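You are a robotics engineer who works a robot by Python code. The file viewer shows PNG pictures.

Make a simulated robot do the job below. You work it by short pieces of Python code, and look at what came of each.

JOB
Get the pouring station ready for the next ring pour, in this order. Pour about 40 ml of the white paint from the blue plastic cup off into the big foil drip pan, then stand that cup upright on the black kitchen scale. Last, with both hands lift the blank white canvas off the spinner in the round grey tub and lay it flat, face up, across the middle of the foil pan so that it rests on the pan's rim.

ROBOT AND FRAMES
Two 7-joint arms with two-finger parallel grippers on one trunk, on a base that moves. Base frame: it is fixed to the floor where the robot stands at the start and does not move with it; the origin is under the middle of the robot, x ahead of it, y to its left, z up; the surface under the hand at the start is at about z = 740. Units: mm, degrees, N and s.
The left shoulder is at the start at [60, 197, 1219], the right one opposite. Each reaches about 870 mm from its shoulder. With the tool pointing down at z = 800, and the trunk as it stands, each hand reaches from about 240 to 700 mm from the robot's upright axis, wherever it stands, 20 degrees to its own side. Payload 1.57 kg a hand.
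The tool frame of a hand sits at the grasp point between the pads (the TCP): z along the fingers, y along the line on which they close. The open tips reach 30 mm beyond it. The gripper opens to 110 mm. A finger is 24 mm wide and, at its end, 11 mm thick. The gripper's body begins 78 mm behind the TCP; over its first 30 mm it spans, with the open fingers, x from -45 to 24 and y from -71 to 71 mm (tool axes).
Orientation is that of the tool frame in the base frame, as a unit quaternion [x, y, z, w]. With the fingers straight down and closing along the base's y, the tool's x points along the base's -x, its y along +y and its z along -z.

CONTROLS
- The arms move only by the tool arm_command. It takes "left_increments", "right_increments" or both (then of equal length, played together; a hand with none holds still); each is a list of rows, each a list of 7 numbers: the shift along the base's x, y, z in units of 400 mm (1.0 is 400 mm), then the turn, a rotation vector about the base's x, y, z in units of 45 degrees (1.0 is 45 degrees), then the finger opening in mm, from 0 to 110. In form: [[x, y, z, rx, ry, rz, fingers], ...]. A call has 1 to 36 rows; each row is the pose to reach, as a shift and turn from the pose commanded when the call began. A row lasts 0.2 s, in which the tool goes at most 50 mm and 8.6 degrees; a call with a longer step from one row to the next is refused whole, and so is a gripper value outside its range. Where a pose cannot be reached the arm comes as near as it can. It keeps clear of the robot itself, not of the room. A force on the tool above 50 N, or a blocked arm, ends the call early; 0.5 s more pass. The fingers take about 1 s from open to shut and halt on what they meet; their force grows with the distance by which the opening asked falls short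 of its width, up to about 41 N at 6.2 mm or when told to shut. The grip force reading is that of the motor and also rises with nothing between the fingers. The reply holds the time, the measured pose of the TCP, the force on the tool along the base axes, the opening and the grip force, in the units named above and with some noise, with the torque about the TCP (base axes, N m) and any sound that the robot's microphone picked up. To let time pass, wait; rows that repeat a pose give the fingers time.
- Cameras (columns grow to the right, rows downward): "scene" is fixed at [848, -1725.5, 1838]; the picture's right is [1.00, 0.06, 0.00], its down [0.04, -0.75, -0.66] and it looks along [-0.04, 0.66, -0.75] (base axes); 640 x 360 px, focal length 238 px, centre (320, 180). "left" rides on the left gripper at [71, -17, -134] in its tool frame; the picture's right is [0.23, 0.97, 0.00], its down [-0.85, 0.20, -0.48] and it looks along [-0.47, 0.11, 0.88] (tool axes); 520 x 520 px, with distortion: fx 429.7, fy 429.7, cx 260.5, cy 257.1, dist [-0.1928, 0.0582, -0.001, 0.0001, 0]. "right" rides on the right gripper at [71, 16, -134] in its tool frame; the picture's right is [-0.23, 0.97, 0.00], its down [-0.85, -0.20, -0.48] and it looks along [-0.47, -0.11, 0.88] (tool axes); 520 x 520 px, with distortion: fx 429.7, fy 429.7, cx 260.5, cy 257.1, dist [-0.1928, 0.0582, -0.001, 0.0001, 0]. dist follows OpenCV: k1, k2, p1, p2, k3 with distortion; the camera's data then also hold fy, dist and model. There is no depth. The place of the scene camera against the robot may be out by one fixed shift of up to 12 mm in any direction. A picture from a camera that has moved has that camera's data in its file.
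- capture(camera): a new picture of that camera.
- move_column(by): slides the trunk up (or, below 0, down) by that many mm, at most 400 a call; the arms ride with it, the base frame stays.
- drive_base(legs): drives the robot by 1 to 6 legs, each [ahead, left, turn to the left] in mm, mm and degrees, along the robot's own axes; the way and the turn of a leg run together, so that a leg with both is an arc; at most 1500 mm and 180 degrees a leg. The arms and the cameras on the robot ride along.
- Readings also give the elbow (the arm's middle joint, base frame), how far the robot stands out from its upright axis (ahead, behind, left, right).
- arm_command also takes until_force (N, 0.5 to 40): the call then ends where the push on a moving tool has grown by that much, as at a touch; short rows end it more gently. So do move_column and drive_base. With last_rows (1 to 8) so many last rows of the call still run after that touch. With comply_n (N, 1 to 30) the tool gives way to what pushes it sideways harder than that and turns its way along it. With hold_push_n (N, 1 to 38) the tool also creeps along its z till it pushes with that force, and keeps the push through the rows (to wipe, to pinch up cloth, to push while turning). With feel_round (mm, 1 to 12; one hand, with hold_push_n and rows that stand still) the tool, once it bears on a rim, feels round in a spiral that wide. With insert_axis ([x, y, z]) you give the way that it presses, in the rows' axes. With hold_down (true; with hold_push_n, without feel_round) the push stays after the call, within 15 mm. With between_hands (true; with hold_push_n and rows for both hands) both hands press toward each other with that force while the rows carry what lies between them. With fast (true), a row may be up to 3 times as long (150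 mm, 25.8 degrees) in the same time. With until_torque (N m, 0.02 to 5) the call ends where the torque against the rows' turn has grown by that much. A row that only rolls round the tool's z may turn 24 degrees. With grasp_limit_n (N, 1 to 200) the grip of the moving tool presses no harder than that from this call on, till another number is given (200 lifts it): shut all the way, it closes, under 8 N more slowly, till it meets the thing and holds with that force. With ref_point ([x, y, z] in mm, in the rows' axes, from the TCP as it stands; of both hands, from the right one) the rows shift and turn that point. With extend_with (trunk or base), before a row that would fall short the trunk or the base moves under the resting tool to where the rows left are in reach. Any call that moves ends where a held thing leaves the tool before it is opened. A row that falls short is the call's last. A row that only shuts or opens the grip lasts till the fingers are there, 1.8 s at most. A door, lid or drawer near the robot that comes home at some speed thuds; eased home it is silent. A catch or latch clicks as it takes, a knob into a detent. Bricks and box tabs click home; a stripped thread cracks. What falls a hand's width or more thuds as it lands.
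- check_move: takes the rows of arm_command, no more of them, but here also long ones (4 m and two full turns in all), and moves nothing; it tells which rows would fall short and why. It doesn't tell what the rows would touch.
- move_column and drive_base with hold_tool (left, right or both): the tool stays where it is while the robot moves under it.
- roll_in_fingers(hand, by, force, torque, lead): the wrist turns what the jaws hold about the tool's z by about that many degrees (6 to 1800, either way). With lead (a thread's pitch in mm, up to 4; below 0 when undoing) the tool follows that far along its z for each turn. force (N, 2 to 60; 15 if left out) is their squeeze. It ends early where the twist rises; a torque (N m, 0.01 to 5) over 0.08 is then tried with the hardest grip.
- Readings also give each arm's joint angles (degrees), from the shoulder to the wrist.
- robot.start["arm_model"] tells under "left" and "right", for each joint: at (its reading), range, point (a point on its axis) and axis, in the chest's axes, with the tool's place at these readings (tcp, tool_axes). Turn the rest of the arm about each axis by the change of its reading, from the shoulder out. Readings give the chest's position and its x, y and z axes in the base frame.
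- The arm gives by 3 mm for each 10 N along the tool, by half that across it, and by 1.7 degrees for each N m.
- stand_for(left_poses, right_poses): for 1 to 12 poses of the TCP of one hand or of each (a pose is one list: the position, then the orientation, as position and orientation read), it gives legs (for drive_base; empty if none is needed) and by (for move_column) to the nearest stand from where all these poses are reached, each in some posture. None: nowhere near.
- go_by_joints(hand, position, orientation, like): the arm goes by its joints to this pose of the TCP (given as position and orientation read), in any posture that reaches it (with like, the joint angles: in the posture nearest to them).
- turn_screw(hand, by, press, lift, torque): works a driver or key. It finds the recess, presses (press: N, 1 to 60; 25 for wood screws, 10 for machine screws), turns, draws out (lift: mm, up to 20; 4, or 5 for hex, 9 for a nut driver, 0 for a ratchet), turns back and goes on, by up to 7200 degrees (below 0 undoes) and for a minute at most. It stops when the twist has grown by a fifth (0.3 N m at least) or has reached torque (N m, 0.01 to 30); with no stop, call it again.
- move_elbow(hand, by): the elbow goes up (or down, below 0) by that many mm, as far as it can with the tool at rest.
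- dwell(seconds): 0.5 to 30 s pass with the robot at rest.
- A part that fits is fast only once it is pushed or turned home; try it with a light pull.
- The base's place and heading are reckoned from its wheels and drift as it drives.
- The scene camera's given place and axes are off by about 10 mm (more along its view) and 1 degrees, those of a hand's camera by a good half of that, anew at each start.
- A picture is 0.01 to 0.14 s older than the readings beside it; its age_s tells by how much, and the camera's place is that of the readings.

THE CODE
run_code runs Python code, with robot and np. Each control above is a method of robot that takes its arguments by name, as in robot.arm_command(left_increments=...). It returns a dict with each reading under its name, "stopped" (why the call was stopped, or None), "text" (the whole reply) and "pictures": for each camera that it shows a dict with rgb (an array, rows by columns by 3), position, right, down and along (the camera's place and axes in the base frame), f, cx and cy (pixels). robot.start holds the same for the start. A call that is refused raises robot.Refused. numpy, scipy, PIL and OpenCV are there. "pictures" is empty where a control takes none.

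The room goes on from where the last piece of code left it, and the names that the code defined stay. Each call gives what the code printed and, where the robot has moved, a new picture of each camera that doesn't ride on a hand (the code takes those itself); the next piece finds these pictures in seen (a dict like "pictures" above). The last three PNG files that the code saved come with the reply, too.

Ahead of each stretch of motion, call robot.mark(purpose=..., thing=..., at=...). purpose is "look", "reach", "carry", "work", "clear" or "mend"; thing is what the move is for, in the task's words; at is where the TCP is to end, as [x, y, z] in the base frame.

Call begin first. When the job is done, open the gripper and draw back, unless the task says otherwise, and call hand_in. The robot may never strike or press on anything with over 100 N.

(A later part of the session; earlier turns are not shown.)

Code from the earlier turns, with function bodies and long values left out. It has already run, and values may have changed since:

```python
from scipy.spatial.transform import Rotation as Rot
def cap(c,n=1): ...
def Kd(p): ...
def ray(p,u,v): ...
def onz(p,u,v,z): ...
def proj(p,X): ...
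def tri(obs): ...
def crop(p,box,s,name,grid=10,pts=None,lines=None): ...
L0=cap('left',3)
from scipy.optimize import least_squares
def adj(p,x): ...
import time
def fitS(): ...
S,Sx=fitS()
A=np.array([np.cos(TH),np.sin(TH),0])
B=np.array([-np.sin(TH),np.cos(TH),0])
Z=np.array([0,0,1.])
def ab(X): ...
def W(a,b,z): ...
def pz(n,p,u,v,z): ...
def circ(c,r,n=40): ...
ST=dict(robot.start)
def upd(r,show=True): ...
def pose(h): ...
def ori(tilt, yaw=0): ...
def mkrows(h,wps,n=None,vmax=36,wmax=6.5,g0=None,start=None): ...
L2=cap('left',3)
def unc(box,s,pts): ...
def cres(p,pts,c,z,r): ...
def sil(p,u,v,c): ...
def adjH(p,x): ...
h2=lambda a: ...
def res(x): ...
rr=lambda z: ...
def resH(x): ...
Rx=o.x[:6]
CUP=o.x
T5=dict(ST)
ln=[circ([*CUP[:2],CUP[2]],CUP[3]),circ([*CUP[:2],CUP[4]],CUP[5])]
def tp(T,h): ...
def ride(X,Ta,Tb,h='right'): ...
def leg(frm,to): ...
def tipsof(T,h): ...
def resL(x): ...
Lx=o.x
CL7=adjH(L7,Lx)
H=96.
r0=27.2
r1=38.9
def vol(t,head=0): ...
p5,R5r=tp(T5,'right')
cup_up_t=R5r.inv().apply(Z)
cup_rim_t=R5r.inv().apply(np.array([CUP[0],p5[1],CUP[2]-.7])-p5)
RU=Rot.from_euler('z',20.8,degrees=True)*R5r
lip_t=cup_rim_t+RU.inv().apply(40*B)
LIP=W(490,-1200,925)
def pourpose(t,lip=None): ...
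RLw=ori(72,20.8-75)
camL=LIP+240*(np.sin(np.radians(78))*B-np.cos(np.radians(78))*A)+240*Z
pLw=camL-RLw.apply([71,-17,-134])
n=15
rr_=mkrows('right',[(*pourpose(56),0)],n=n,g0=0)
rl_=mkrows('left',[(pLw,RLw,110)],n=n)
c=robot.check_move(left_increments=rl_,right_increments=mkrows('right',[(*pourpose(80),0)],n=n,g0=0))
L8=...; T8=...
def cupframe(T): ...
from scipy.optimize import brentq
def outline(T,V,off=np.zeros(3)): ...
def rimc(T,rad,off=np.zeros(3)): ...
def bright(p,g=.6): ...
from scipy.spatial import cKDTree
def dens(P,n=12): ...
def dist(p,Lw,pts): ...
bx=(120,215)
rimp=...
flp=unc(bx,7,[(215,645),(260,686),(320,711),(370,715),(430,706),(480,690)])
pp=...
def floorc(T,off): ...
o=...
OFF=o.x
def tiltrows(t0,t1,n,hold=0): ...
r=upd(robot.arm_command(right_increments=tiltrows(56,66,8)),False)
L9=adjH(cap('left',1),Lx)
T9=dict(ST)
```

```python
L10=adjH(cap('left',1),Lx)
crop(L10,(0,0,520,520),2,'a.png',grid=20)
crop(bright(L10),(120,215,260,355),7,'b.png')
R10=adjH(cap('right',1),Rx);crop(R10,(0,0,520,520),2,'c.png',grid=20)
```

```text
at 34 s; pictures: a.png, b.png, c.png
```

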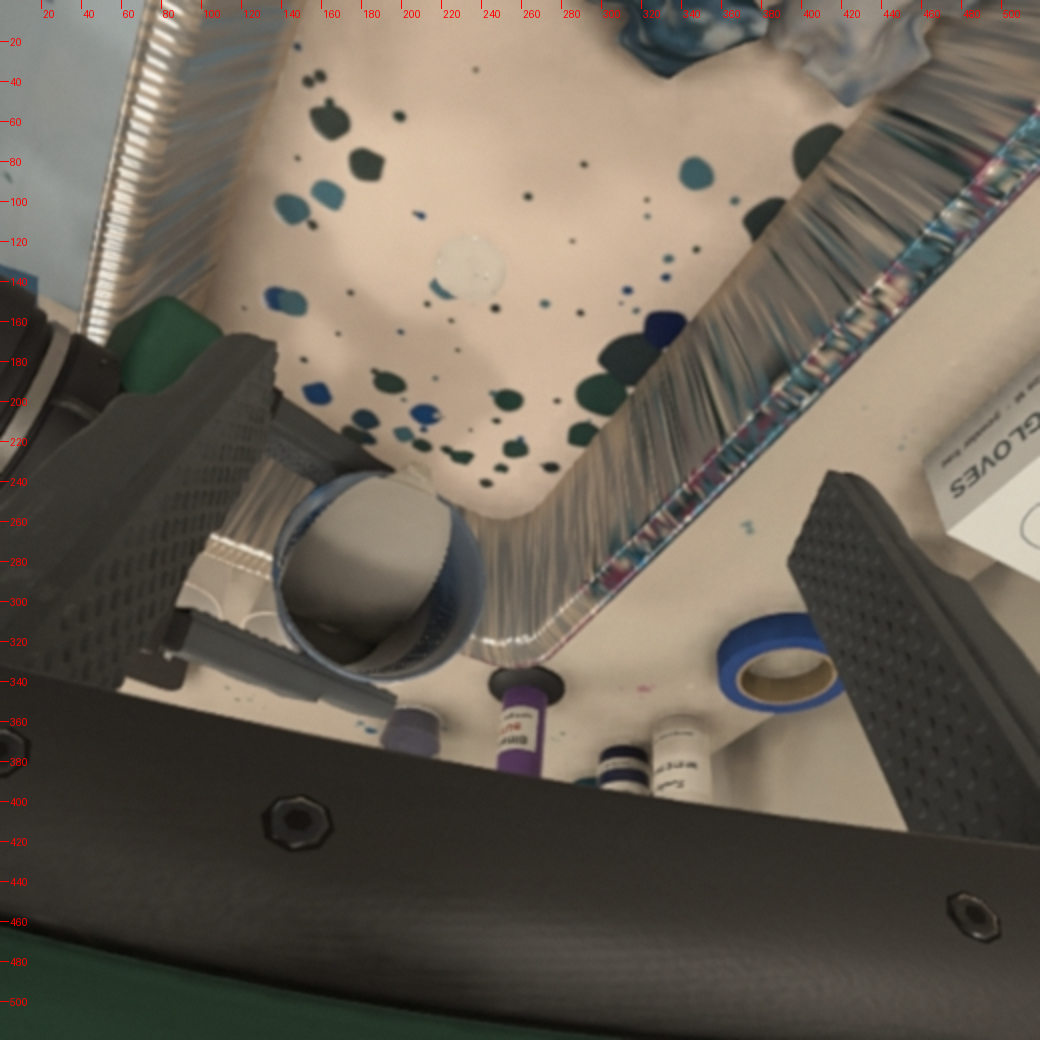

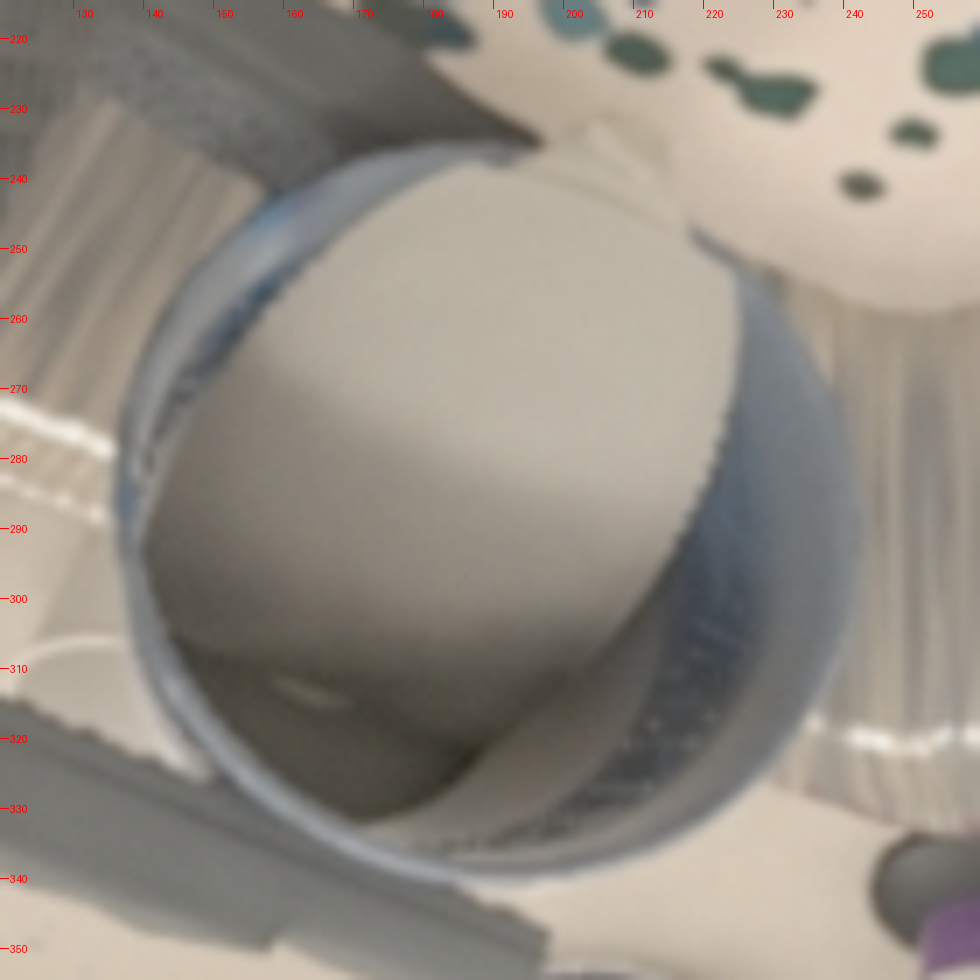

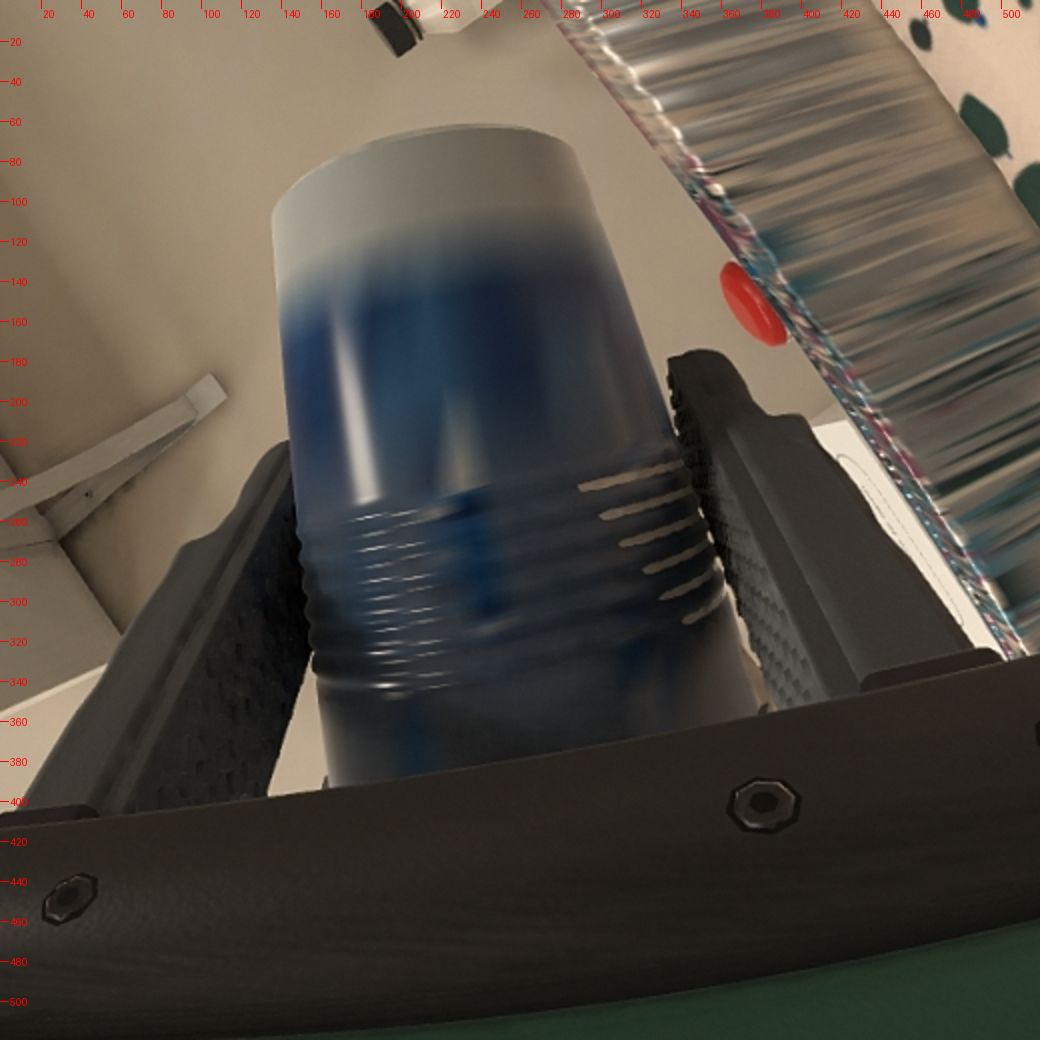

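```python
r=upd(robot.arm_command(right_increments=tiltrows(66,72.5,7)),False);print(r['stopped'],r['time_s'])
L11=adjH(cap('left',1),Lx);T11=dict(ST);print(cupframe(T11)[4])
time.sleep(1.0)
L12=adjH(cap('left',1),Lx)
crop(L12,(0,0,520,520),2,'a.png',grid=20)
crop(bright(L11),(120,215,260,355),7,'b.png')
crop(bright(L12),(120,215,260,355),7,'c.png')
```

```text
None 37.5
72.36505263717343
at 39 s; pictures: scene, a.png, b.png, c.png
```

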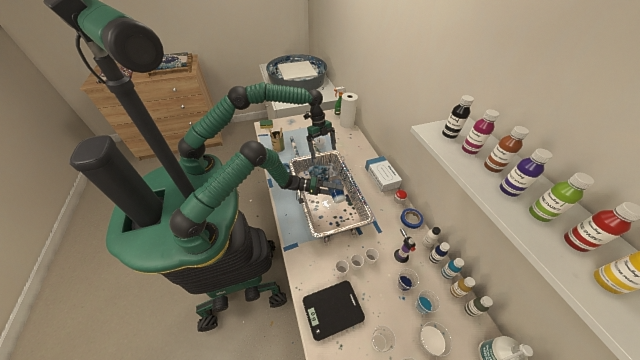

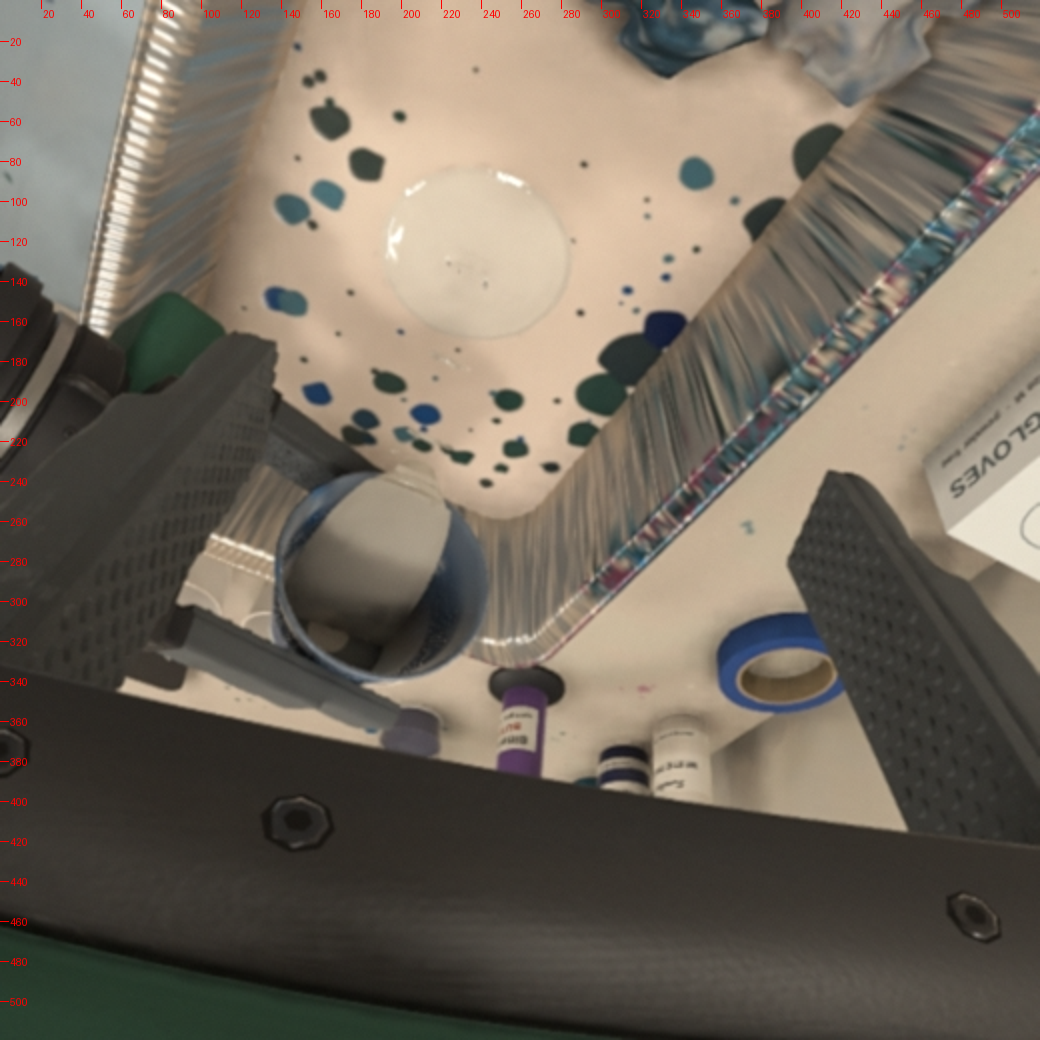

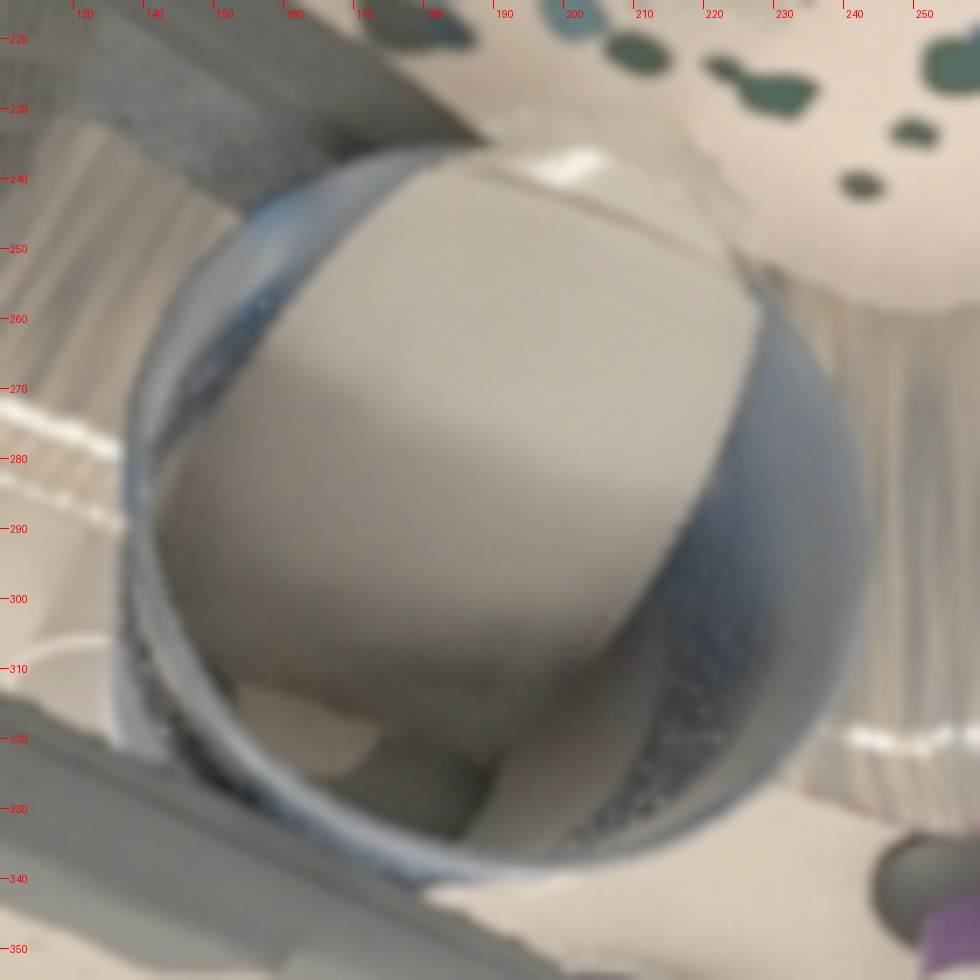

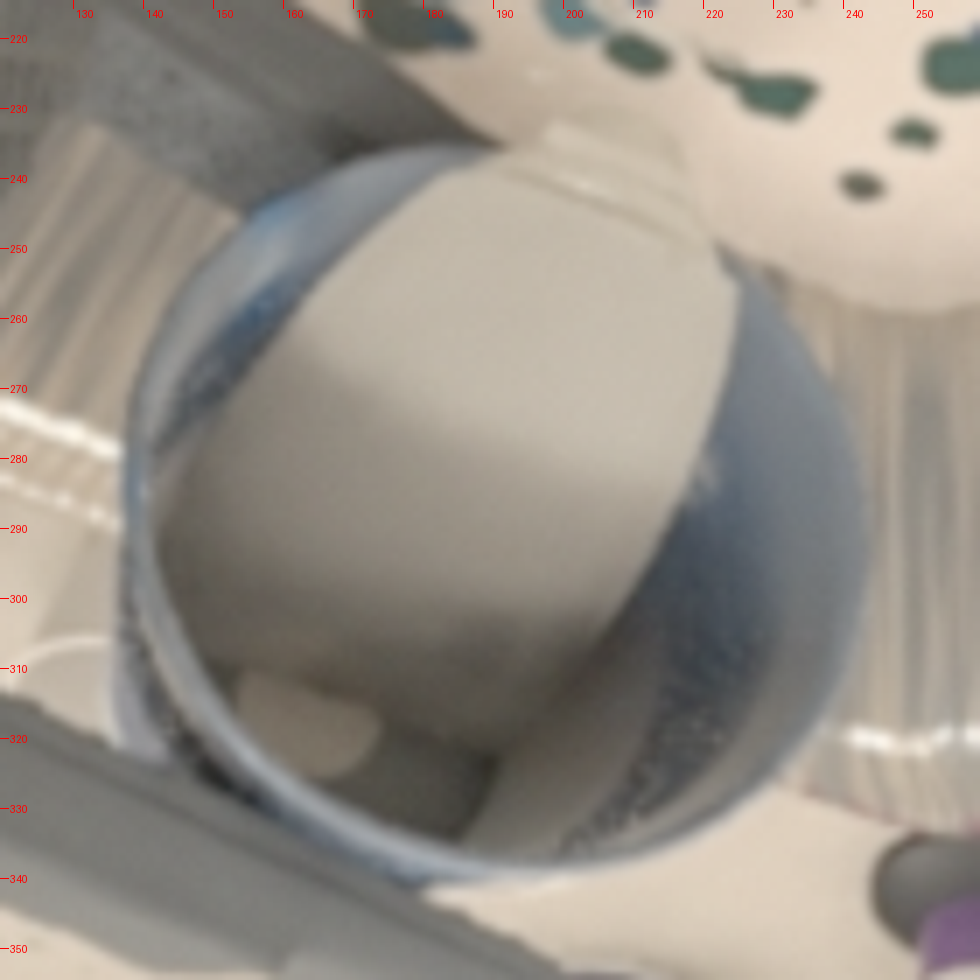

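```python
L13=adjH(cap('left',1),Lx)
r=upd(robot.arm_command(right_increments=tiltrows(72.5,56,4)),False);print(r['stopped'],r['time_s'])
T14=dict(ST);print(cupframe(T14)[4])
time.sleep(.5)
L14=adjH(cap('left',3),Lx)
crop(L14,(0,0,520,520),2,'a.png',grid=20)
crop(bright(L13),(120,215,260,355),7,'b.png')
crop(bright(L14),(120,215,260,355),7,'c.png')
```

```text
None 42.1
55.72760493886914
at 42 s; pictures: scene, a.png, b.png, c.png
```

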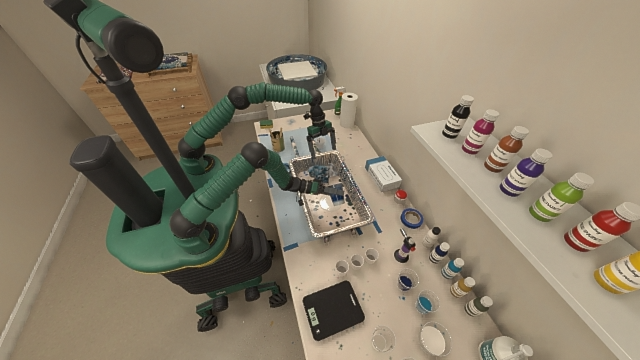

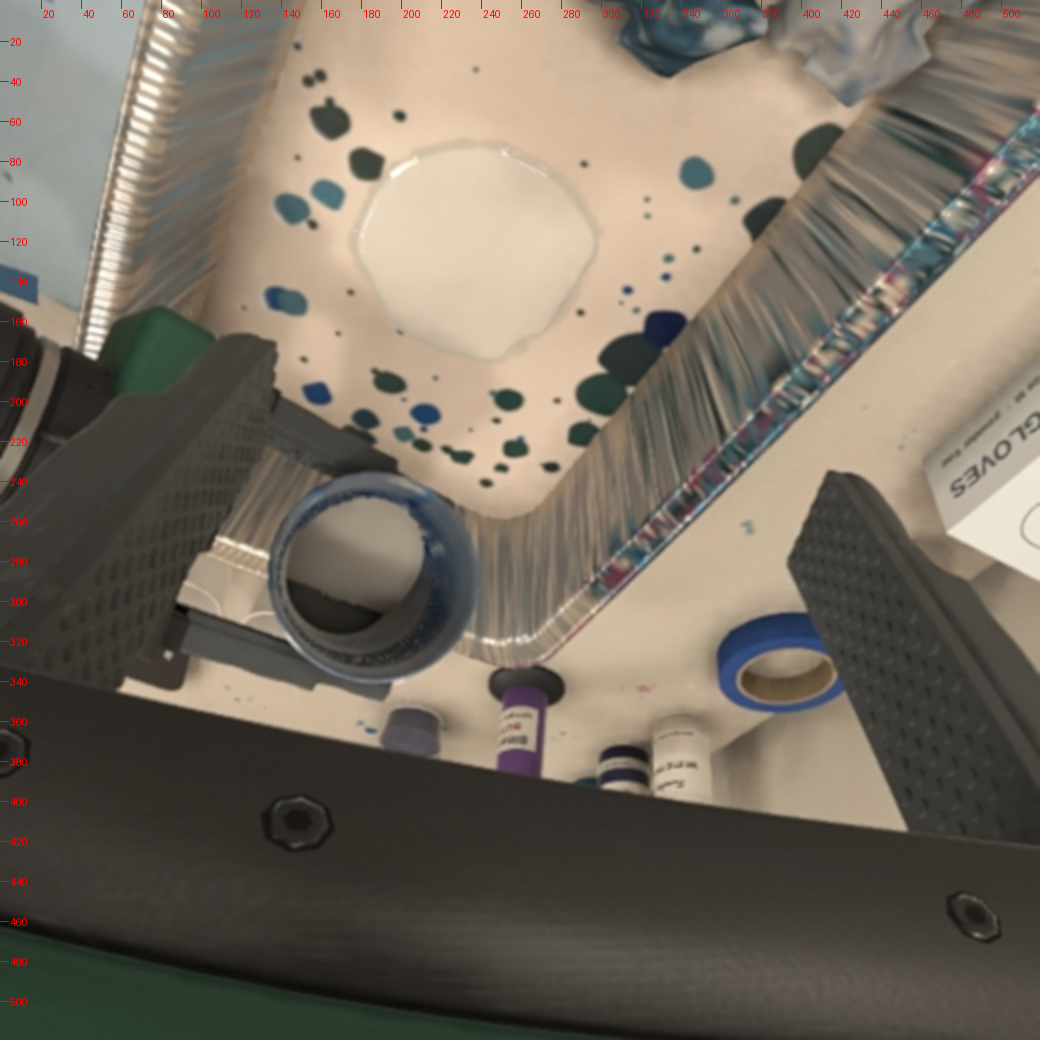

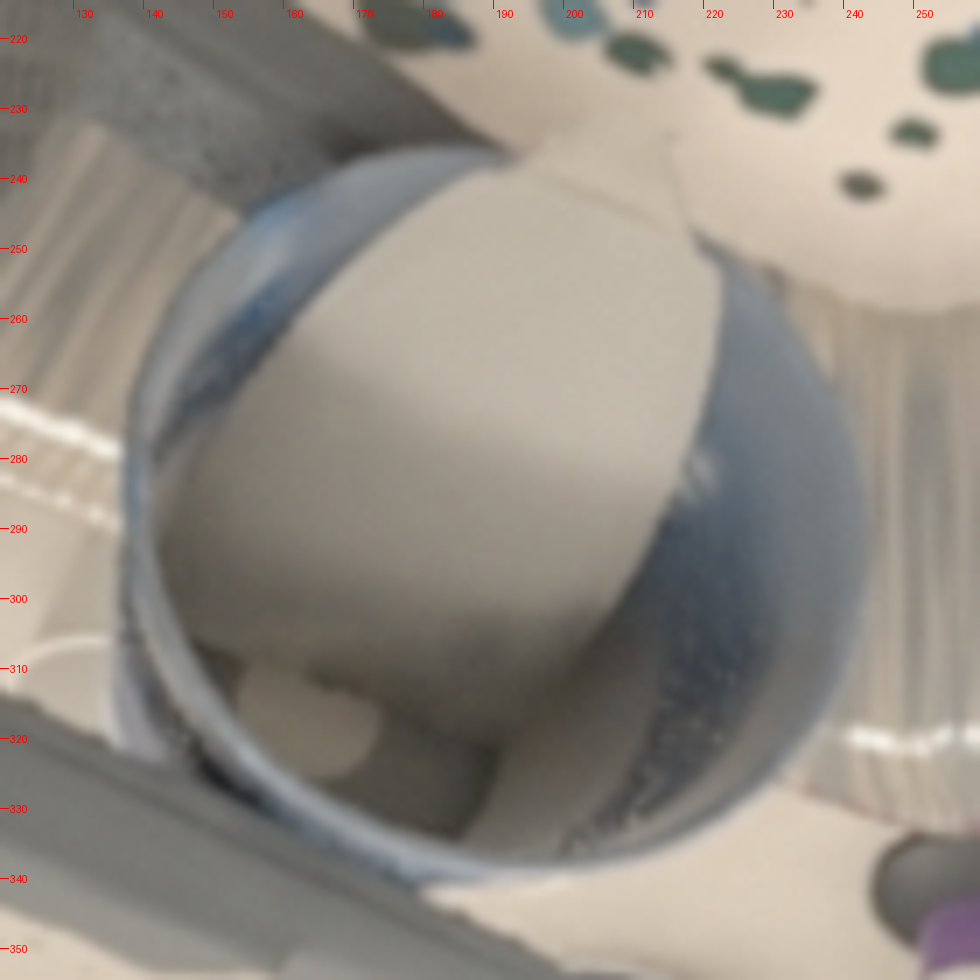

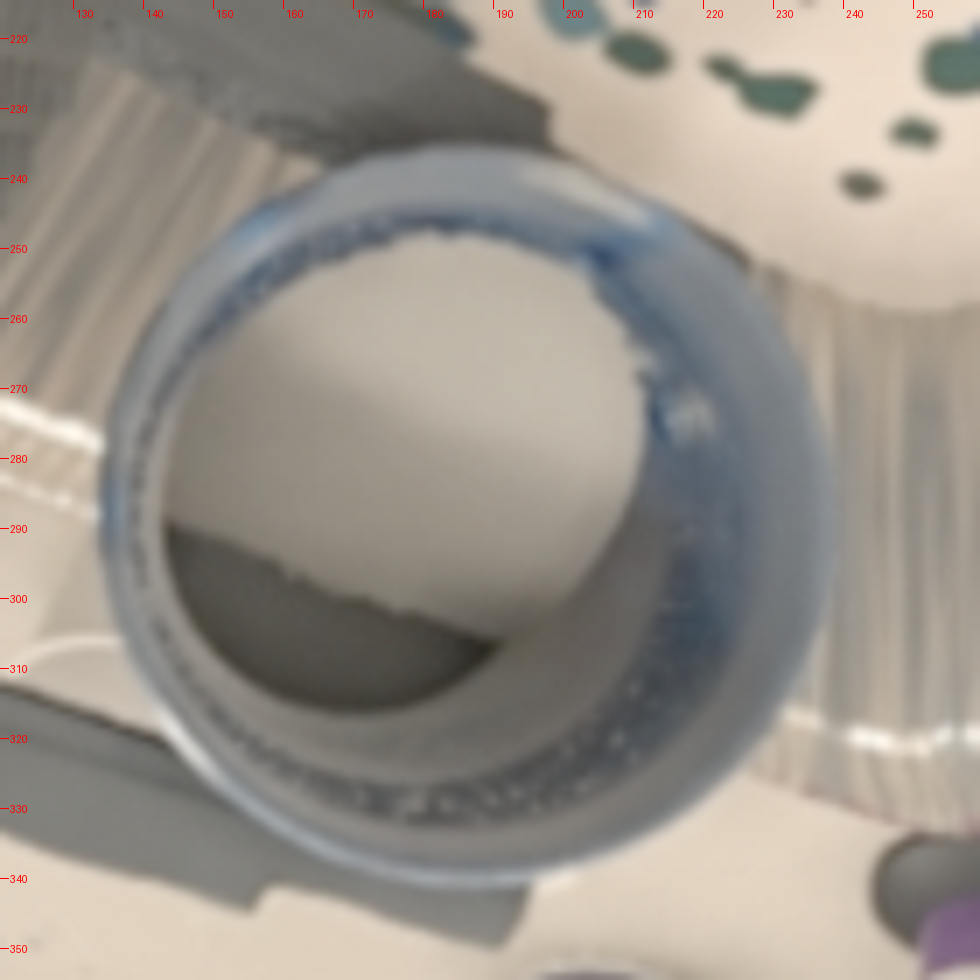

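```python
rimp2=unc(bx,7,[(465,143),(585,167),(700,230),(795,350),(836,520),(805,670),(717,785),(605,862),(468,887),(338,868),(203,780),(122,650),(99,520),(121,380),(186,278),(316,172)])
flp2=unc(bx,7,[(168,560),(200,640),(250,688),(310,711),(360,714),(420,703),(480,668)])
pp2=unc(bx,7,[(450,234),(530,248),(590,286),(635,360),(645,430),(630,510),(590,580),(530,632),(480,640),(420,618),(330,590),(250,553),(180,525),(165,480),(182,410),(225,335),(300,272),(380,242)])
o=least_squares(lambda x:np.r_[dist(L14,rimc(T14,41.2,x),rimp2),dist(L14,floorc(T14,x),flp2),x/8],[.1,-2,-2]);OFF2=o.x;print(OFF2,o.fun)
for V in range(36,60,3): d=dist(L14,outline(T14,V,OFF2)[0],pp2);print(V,np.sqrt((d**2).mean()).round(2),d)
# pan from the left camera
for z in [838,844,850]:
    print(z,'near',[ab(onz(L14,*h2(a),z))[:2] for a in [(141,0),(108,170),(78,340)]],'far',[ab(onz(L14,*h2(a),z))[:2] for a in [(1038,172),(850,362),(640,570)]],'end',[ab(onz(L14,*h2(a),z))[:2] for a in [(215,568),(470,658)]])
crop(L14,(20,0,130,180),6,'a.png');crop(L14,(330,110,450,270),7,'b.png');crop(CL7,(60,70,350,260),4,'c.png')
```

```text
[-1.1 -0.9 -3.4] [ 0.1  0.5  0.2  0.1  0.4  0.6  0.3  0.1  0.2  0.3  0.2  0.1  0.3  0.1  0.5  0.4  0.1  0.3  0.4  0.1  0.5  0.5  0.5 -0.1 -0.1 -0.4]
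36 3.46 [2.  2.5 2.8 2.9 3.  3.2 3.  1.9 5.1 5.2 6.  5.2 5.  0.6 1.2 2.1 2.3 1.9]
39 3.27 [1.5 1.9 2.1 2.2 2.4 2.7 2.5 1.7 5.1 5.2 6.1 5.2 5.1 0.5 1.1 1.9 2.  1.6]
42 2.42 [1.  1.3 1.5 1.5 1.8 2.1 2.1 1.1 3.7 3.8 4.6 3.8 3.6 0.4 1.  1.7 1.7 1.2]
45 1.61 [0.6 0.7 0.8 0.9 1.1 1.6 1.6 0.7 2.2 2.4 3.2 2.3 2.2 0.3 0.9 1.5 1.5 0.8]
48 0.88 [0.1 0.1 0.2 0.2 0.6 1.1 1.2 0.4 0.9 1.  1.8 0.9 0.8 0.3 0.8 1.4 1.2 0.5]
51 0.78 [0.3 0.4 0.5 0.4 0.  0.6 0.8 0.1 0.9 1.  1.8 0.9 0.8 0.2 0.7 1.2 1.  0.1]
54 0.65 [0.7 1.  1.1 1.  0.6 0.2 0.4 0.3 0.5 0.4 0.4 0.5 0.6 0.1 0.6 1.1 0.8 0.2]
57 1.22 [1.1 1.5 1.7 1.6 1.1 0.3 0.1 0.6 1.8 1.7 0.9 1.8 2.  0.  0.5 0.9 0.5 0.5]
838 near [array([  319. , -1108.6]), array([  320.5, -1184.5]), array([  321. , -1284.7])] far [array([ 649.2, -993.7]), array([  647.5, -1105.3]), array([  646.4, -1278.3])] end [array([  426.8, -1422.1]), array([  602.3, -1415.4])]
844 near [array([  321.1, -1105.9]), array([  322.6, -1180.4]), array([  323.1, -1278.8])] far [array([ 645.2, -993.1]), array([  643.6, -1102.7]), array([  642.5, -1272.5])] end [array([  427. , -1413.7]), array([  599.2, -1407.1])]
850 near [array([  323.3, -1103.3]), array([  324.7, -1176.4]), array([  325.2, -1272.8])] far [array([ 641.2, -992.6]), array([  639.6, -1100.1]), array([  638.6, -1266.7])] end [array([  427.1, -1405.2]), array([  596.1, -1398.8])]
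at 42 s; pictures: a.png, b.png, c.png
```

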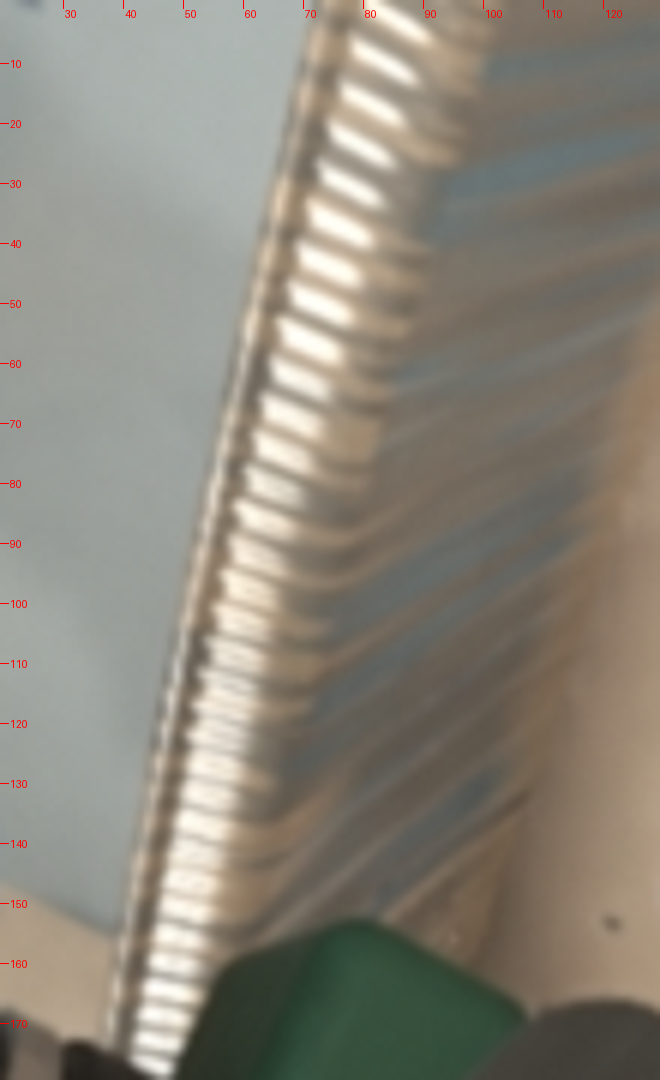

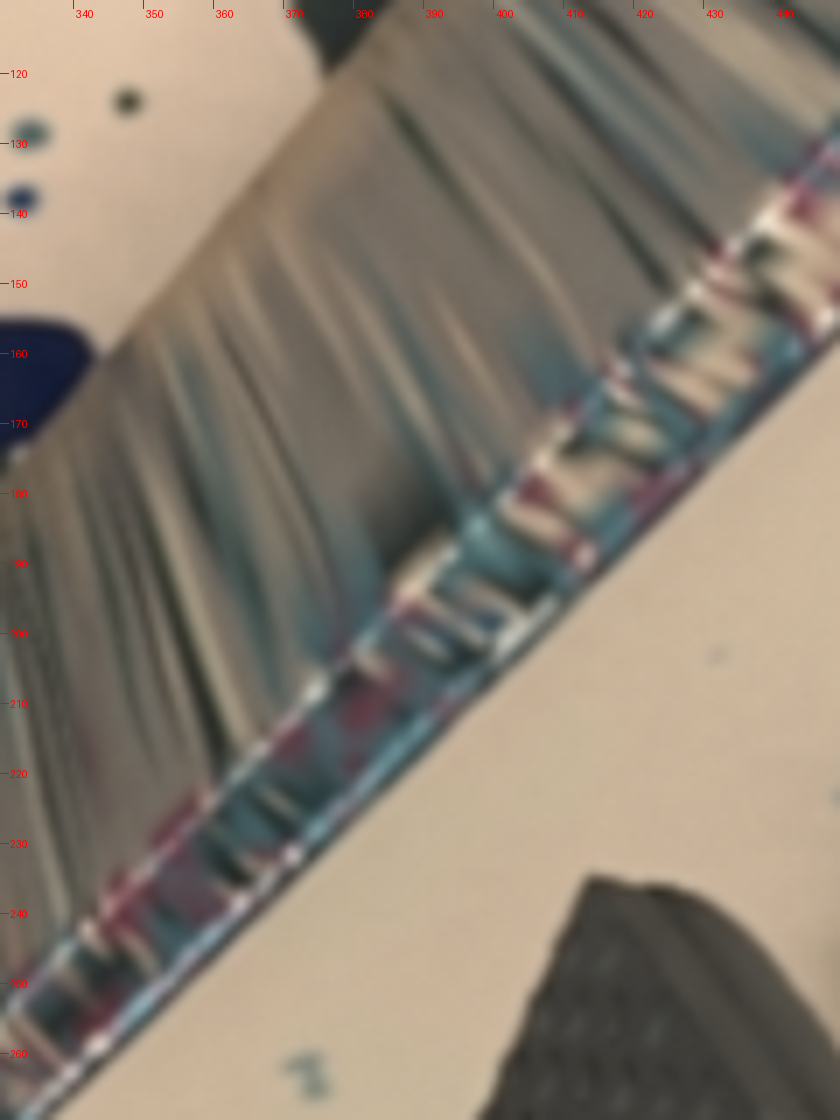

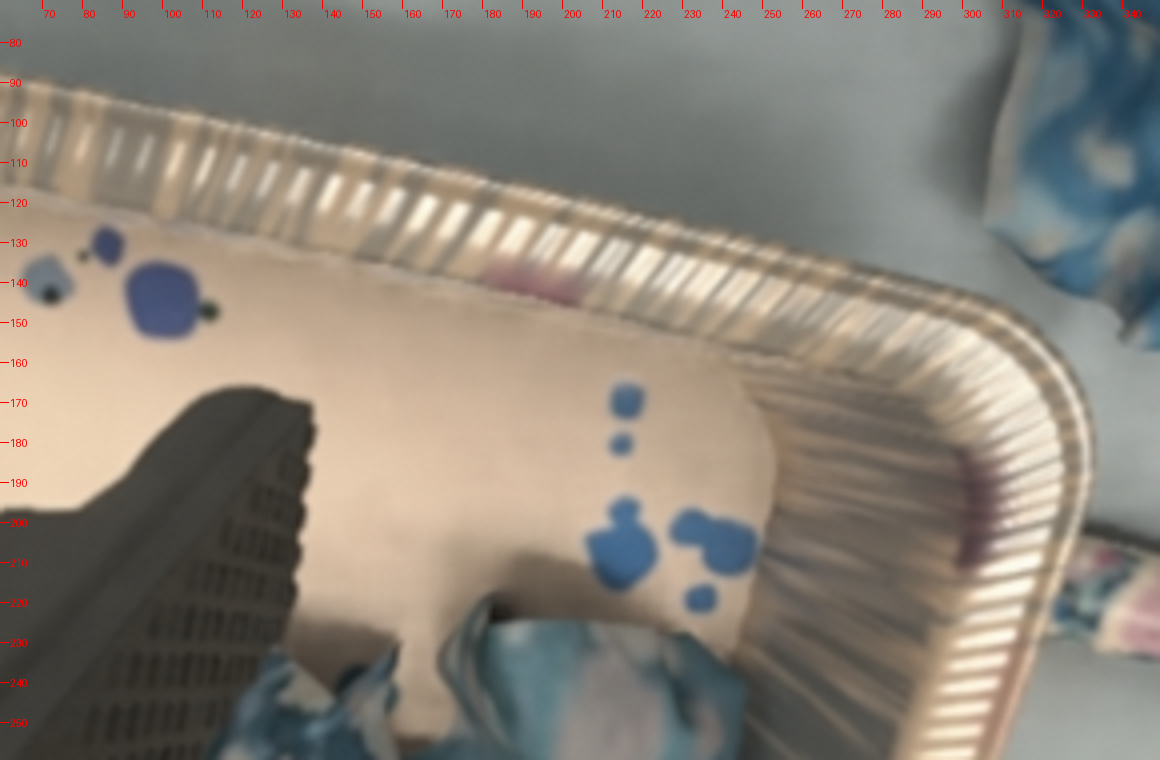

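```python
L15=adjH(cap('left',4),Lx)
print(np.abs(L15['rgb'][230:345,130:245].astype(float)-L14['rgb'][230:345,130:245]).mean())
from scipy.ndimage import map_coordinates,gaussian_filter
def volg(t,hd,g):
    a0,a1,HH=g;t=np.radians(t);s=-(np.arange(400)+.5)/400*HH;rad=a1+(a1-a0)/HH*s
    y=np.clip((a1+(s*np.cos(t)-hd)/np.sin(t))/rad,-1,1)
    return (rad**2*(np.arccos(y)-y*np.sqrt(1-y*y))).sum()*HH/400/1000
def fr(T,off,dt):
    c,up,ey,ex,t=cupframe(T);up=Rot.from_rotvec(np.radians(-A*dt[0]+Z*dt[1])).apply(up)
    ey=-Z+up*up[2];ey/=np.linalg.norm(ey);return c+off,up,ey,np.cross(ey,up),np.degrees(np.arccos(up[2]))
def ring(F,s,rad):
    c,up,ey,ex,t=F;f=np.linspace(0,2*np.pi,90)[:,None];return c+up*s+rad*(np.cos(f)*ey+np.sin(f)*ex)
def outl(F,hd,g):
    c,up,ey,ex,t=F;a0,a1,HH=g;t=np.radians(t);k=(a1-a0)/HH
    smax=min(0,hd/(np.cos(t)-k*np.sin(t)));s=smax-(HH+smax)*np.linspace(0,1,50)**2
    y=a1+(s*np.cos(t)-hd)/np.sin(t);x=np.sqrt(np.maximum(0,(a1+k*s)**2-y*y))
    P1=c+np.outer(s,up)+np.outer(y,ey);P=np.r_[P1+np.outer(x,ex),(P1-np.outer(x,ex))[::-1]];return np.r_[P,P[:1]]
def sd(p,Lw,pts):
    Q=proj(p,Lw);a=Q[:-1];d=np.diff(Q,axis=0);ok=np.linalg.norm(d,axis=1)>1e-6;a=a[ok];d=d[ok];out=[]
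    for q in np.array(pts):
        t=np.clip(((q-a)*d).sum(1)/(d*d).sum(1),0,1);e=q-a-t[:,None]*d;n=np.linalg.norm(e,axis=1);i=n.argmin();out.append(n[i]*np.sign(d[i,0]*e[i,1]-d[i,1]*e[i,0]))
    return np.array(out)
rim66=unc(bx,7,[(450,141),(330,170),(200,272),(135,390),(115,510),(140,650),(230,780),(360,858),(500,884),(650,855),(780,750),(845,630),(861,520),(835,395),(780,300)])
fl66=unc(bx,7,[(375,820),(420,808),(460,780)])
p9=unc(bx,7,[(447,160),(380,200),(310,262),(240,345),(180,440),(148,530),(748,295),(742,380),(712,480),(660,580),(590,672),(520,735),(440,745),(380,720),(230,668)])
p10=unc(bx,7,[(468,162),(385,203),(312,265),(240,349),(180,443),(148,532),(740,283),(733,380),(705,480),(655,580),(585,672),(440,738),(380,714),(230,661)])
rim72=unc(bx,7,[(440,144),(330,176),(200,278),(140,400),(124,520),(150,650),(240,775),(370,852),(530,884),(670,852),(790,750),(853,630),(867,520),(838,395),(785,305)])
fl72=unc(bx,7,[(495,780),(482,812),(465,838)])
p13=unc(bx,7,[(483,172),(400,222),(320,295),(240,392),(180,475),(722,265),(718,350),(690,460),(650,550),(590,650),(530,720),(450,725),(350,684),(230,645)])
D=[(L8,T8,rimp,flp,pp),(L9,T9,rim66,fl66,p9),(L10,T9,rim66,fl66,p10),(L13,T11,rim72,fl72,p13),(L14,T14,rimp2,flp2,pp2)]
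def run(con):
    def rs(x):
        g=x[:3];r=[(g-[27,38.6,96])/[1,1,1.5],x[3:5]/1.];V=[]
        for i,(p,T,ri,fl,pa) in enumerate(D):
            y=x[5+4*i:9+4*i];F=fr(T,y[:3],x[3:5]);V.append(volg(F[4],y[3],g))
            r+=[sd(L8,ring(F,0,41.2),ri)/.5,sd(L8,ring(F,-g[2],g[0]),fl)/.5,sd(L8,outl(F,y[3],g),pa)/.5,y[:3]/5]
        rs.V=np.array(V);r.append([con*(V[0]-V[1]-.3),con*(V[3]-V[4]-.4)]);return np.concatenate(r)
    x0=np.r_[27,38.6,96,0,0,np.concatenate([[0,-1,-2,h] for h in(-6,4.2,3.4,2.6,-13)])]
    o=least_squares(rs,x0);rs(o.x);print(np.round(o.x,2).tolist(),rs.V,np.sqrt((o.fun**2).mean()));return o.x
xf=run(0);xc=run(2)
F=fr(T14,xf[21:24],xf[3:5]);q=dict(L8);q['rgb']=L15['rgb']
crop(bright(q),(120,215,260,355),7,'a.png',lines=[ring(F,0,41.2),ring(F,-xf[2],xf[0]),outl(F,xf[24],xf[:3])])
F=fr(T11,xf[17:20],xf[3:5]);q['rgb']=L13['rgb']
crop(bright(q),(120,215,260,355),7,'b.png',lines=[ring(F,0,41.2),ring(F,-xf[2],xf[0]),outl(F,xf[20],xf[:3])])
```

```text
2.80236925015753
[27.83, 38.54, 97.07, -0.78, -0.1, 0.41, -2.61, -1.92, -7.42, -0.86, -1.77, -3.6, 4.05, -0.79, -1.85, -3.65, 3.2, -1.56, -2.29, -2.8, 3.09, -1.11, -0.9, -3.23, -15.58] [89.5 94.5 89.4 52.6 53.6] 0.7848036893862397
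[27.8, 38.62, 97.2, -0.75, -0.1, 0.66, -3.07, -2.36, -7.03, -1.15, -1.22, -3.1, 3.63, -0.77, -1.86, -3.65, 3.19, -1.5, -2.37, -2.91, 3.23, -1.16, -0.79, -3.12, -15.7] [91.5 91.8 89.2 53.1 53. ] 0.8307785198496355
at 42 s; pictures: a.png, b.png
```

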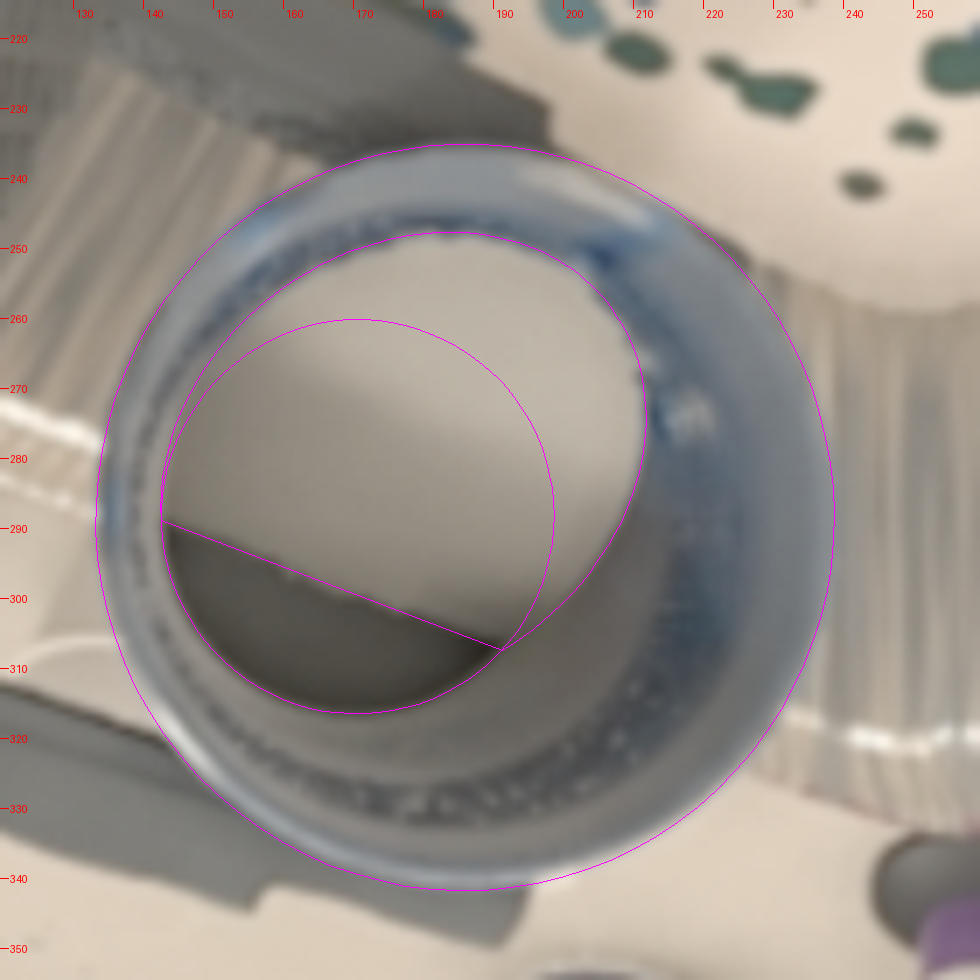

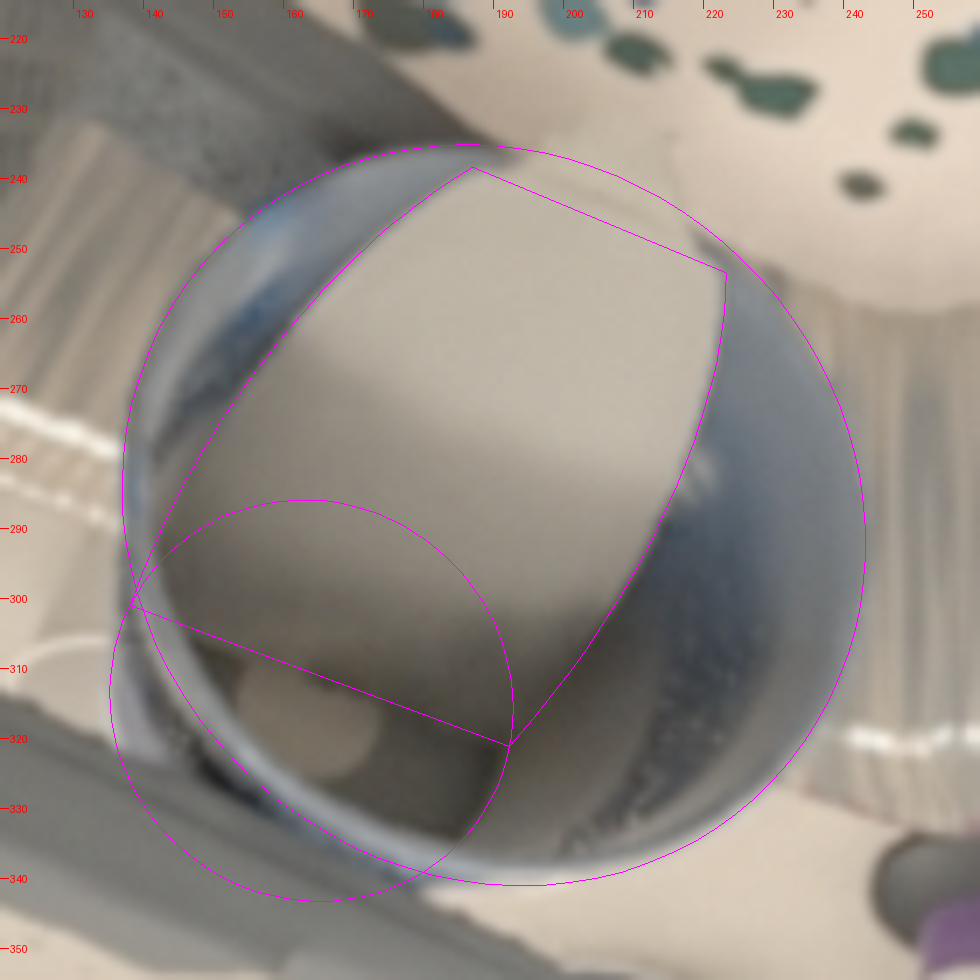

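```python
CL0=adjH(L0,Lx);CL2=adjH(L2,Lx)
for obs in [[(CL0,*h2((676,153))),(CL2,*h2((711,174)))],[(CL0,*h2((676,153))),(CL2,*h2((711,174))),(S,284,78.3)],[(CL0,*h2((698,714))),(S,317.3,73.6)],[(CL0,*h2((631,347))),(CL2,*h2((651,411)))],[(CL0,*h2((637,514))),(CL2,*h2((654,599)))],[(CL0,*h2((305,611))),(CL2,*h2((275,686)))]]:
    X,e=tri(obs);print(ab(X),np.array(e))
for z in [850,858,866]: print(z,[ab(onz(S,u,v,z))[:2] for u,v in [(284,78.3),(317.3,73.6),(307.8,60.3),(277.2,64.2)]],'L',[ab(onz(CL0,*h2(a),z))[:2] for a in [(676,153),(698,714),(1038,128),(840,699)]])
tb0=[h2(a) for a in [(597,0),(540,70),(480,170),(440,280),(420,420),(428,530),(465,640),(520,725),(570,778)]]
tb2=[h2(a) for a in [(597,0),(520,102),(450,235),(408,370),(391,510),(402,640),(452,760)]]
tbS=unc((250,35),12,[(195,405),(240,325),(340,268),(560,232),(700,238),(830,280),(900,335),(923,390)])
o=least_squares(lambda x:np.r_[cres(CL0,tb0,x[:2],x[2],x[3]),cres(CL2,tb2,x[:2],x[2],x[3]),np.array(cres(S,tbS,x[:2],x[2],x[3]))/4],[530,500,870,260]);print('tub',ab(o.x[:3]),o.x[3],o.fun);TUB=o.x
dk0=[h2(a) for a in [(990,10),(860,45),(740,125),(660,220),(610,325),(590,440),(602,540),(640,625)]]
dk2=[h2(a) for a in [(1020,10),(890,70),(775,155),(690,250),(630,365),(600,510),(612,630),(660,720)]]
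o=least_squares(lambda x:np.r_[cres(CL0,dk0,x[:2],x[2],x[3]),cres(CL2,dk2,x[:2],x[2],x[3])],[530,500,830,190]);print('disc',ab(o.x[:3]),o.x[3],o.fun)
crop(S,(295,270,375,350),12,'a.png');crop(bright(L0),(320,0,520,140),5,'b.png')
```

```text
[515.  123.9 830.6] [0.3 0.3]
[514.4 119.1 857.8] [2.6 2.7 5.1]
[822.6 119.6 857.3] [1.8 1.8]
[597.5  93.9 852.1] [0.7 0.7]
[693.8  91.9 837.4] [0.8 0.8]
[ 777.7 -127.1  770. ] [0.6 0.6]
850 [array([522.2, 135.9]), array([829.5, 137.7]), array([825.3, 438.7]), array([520.3, 437.1])] L [array([512.8, 121.1]), array([826.8, 120.3]), array([513.2, 287. ]), array([828. , 206.9])]
858 [array([519.5, 119.2]), array([824.3, 121. ]), array([820.1, 419.6]), array([517.6, 418. ])] L [array([512. , 119.9]), array([819.5, 119.2]), array([512.4, 282.4]), array([820.6, 203.9])]
866 [array([516.8, 102.6]), array([819.1, 104.4]), array([815. , 400.5]), array([514.9, 398.9])] L [array([511.1, 118.7]), array([812.2, 118. ]), array([511.6, 277.7]), array([813.3, 200.9])]
tub [665.8 266.5 885.9] 277.5954942982388 [ 1.   0.5  0.1 -1.1 -2.3 -2.  -1.8 -0.5  2.8  1.5  1.   0.2 -0.6 -0.4  1.4  1.4 -0.9 -2.  -0.8 -0.7  1.2 -0.5 -1.1  0.2]
disc [677.7 285.8 828.7] 216.7088841293349 [-0.8  0.2  0.2 -0.1 -0.6 -1.2 -1.2  0.2  0.9 -0.8 -0.3  1.1  0.8  0.   1.   0.3]
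at 42 s; pictures: a.png, b.png
```

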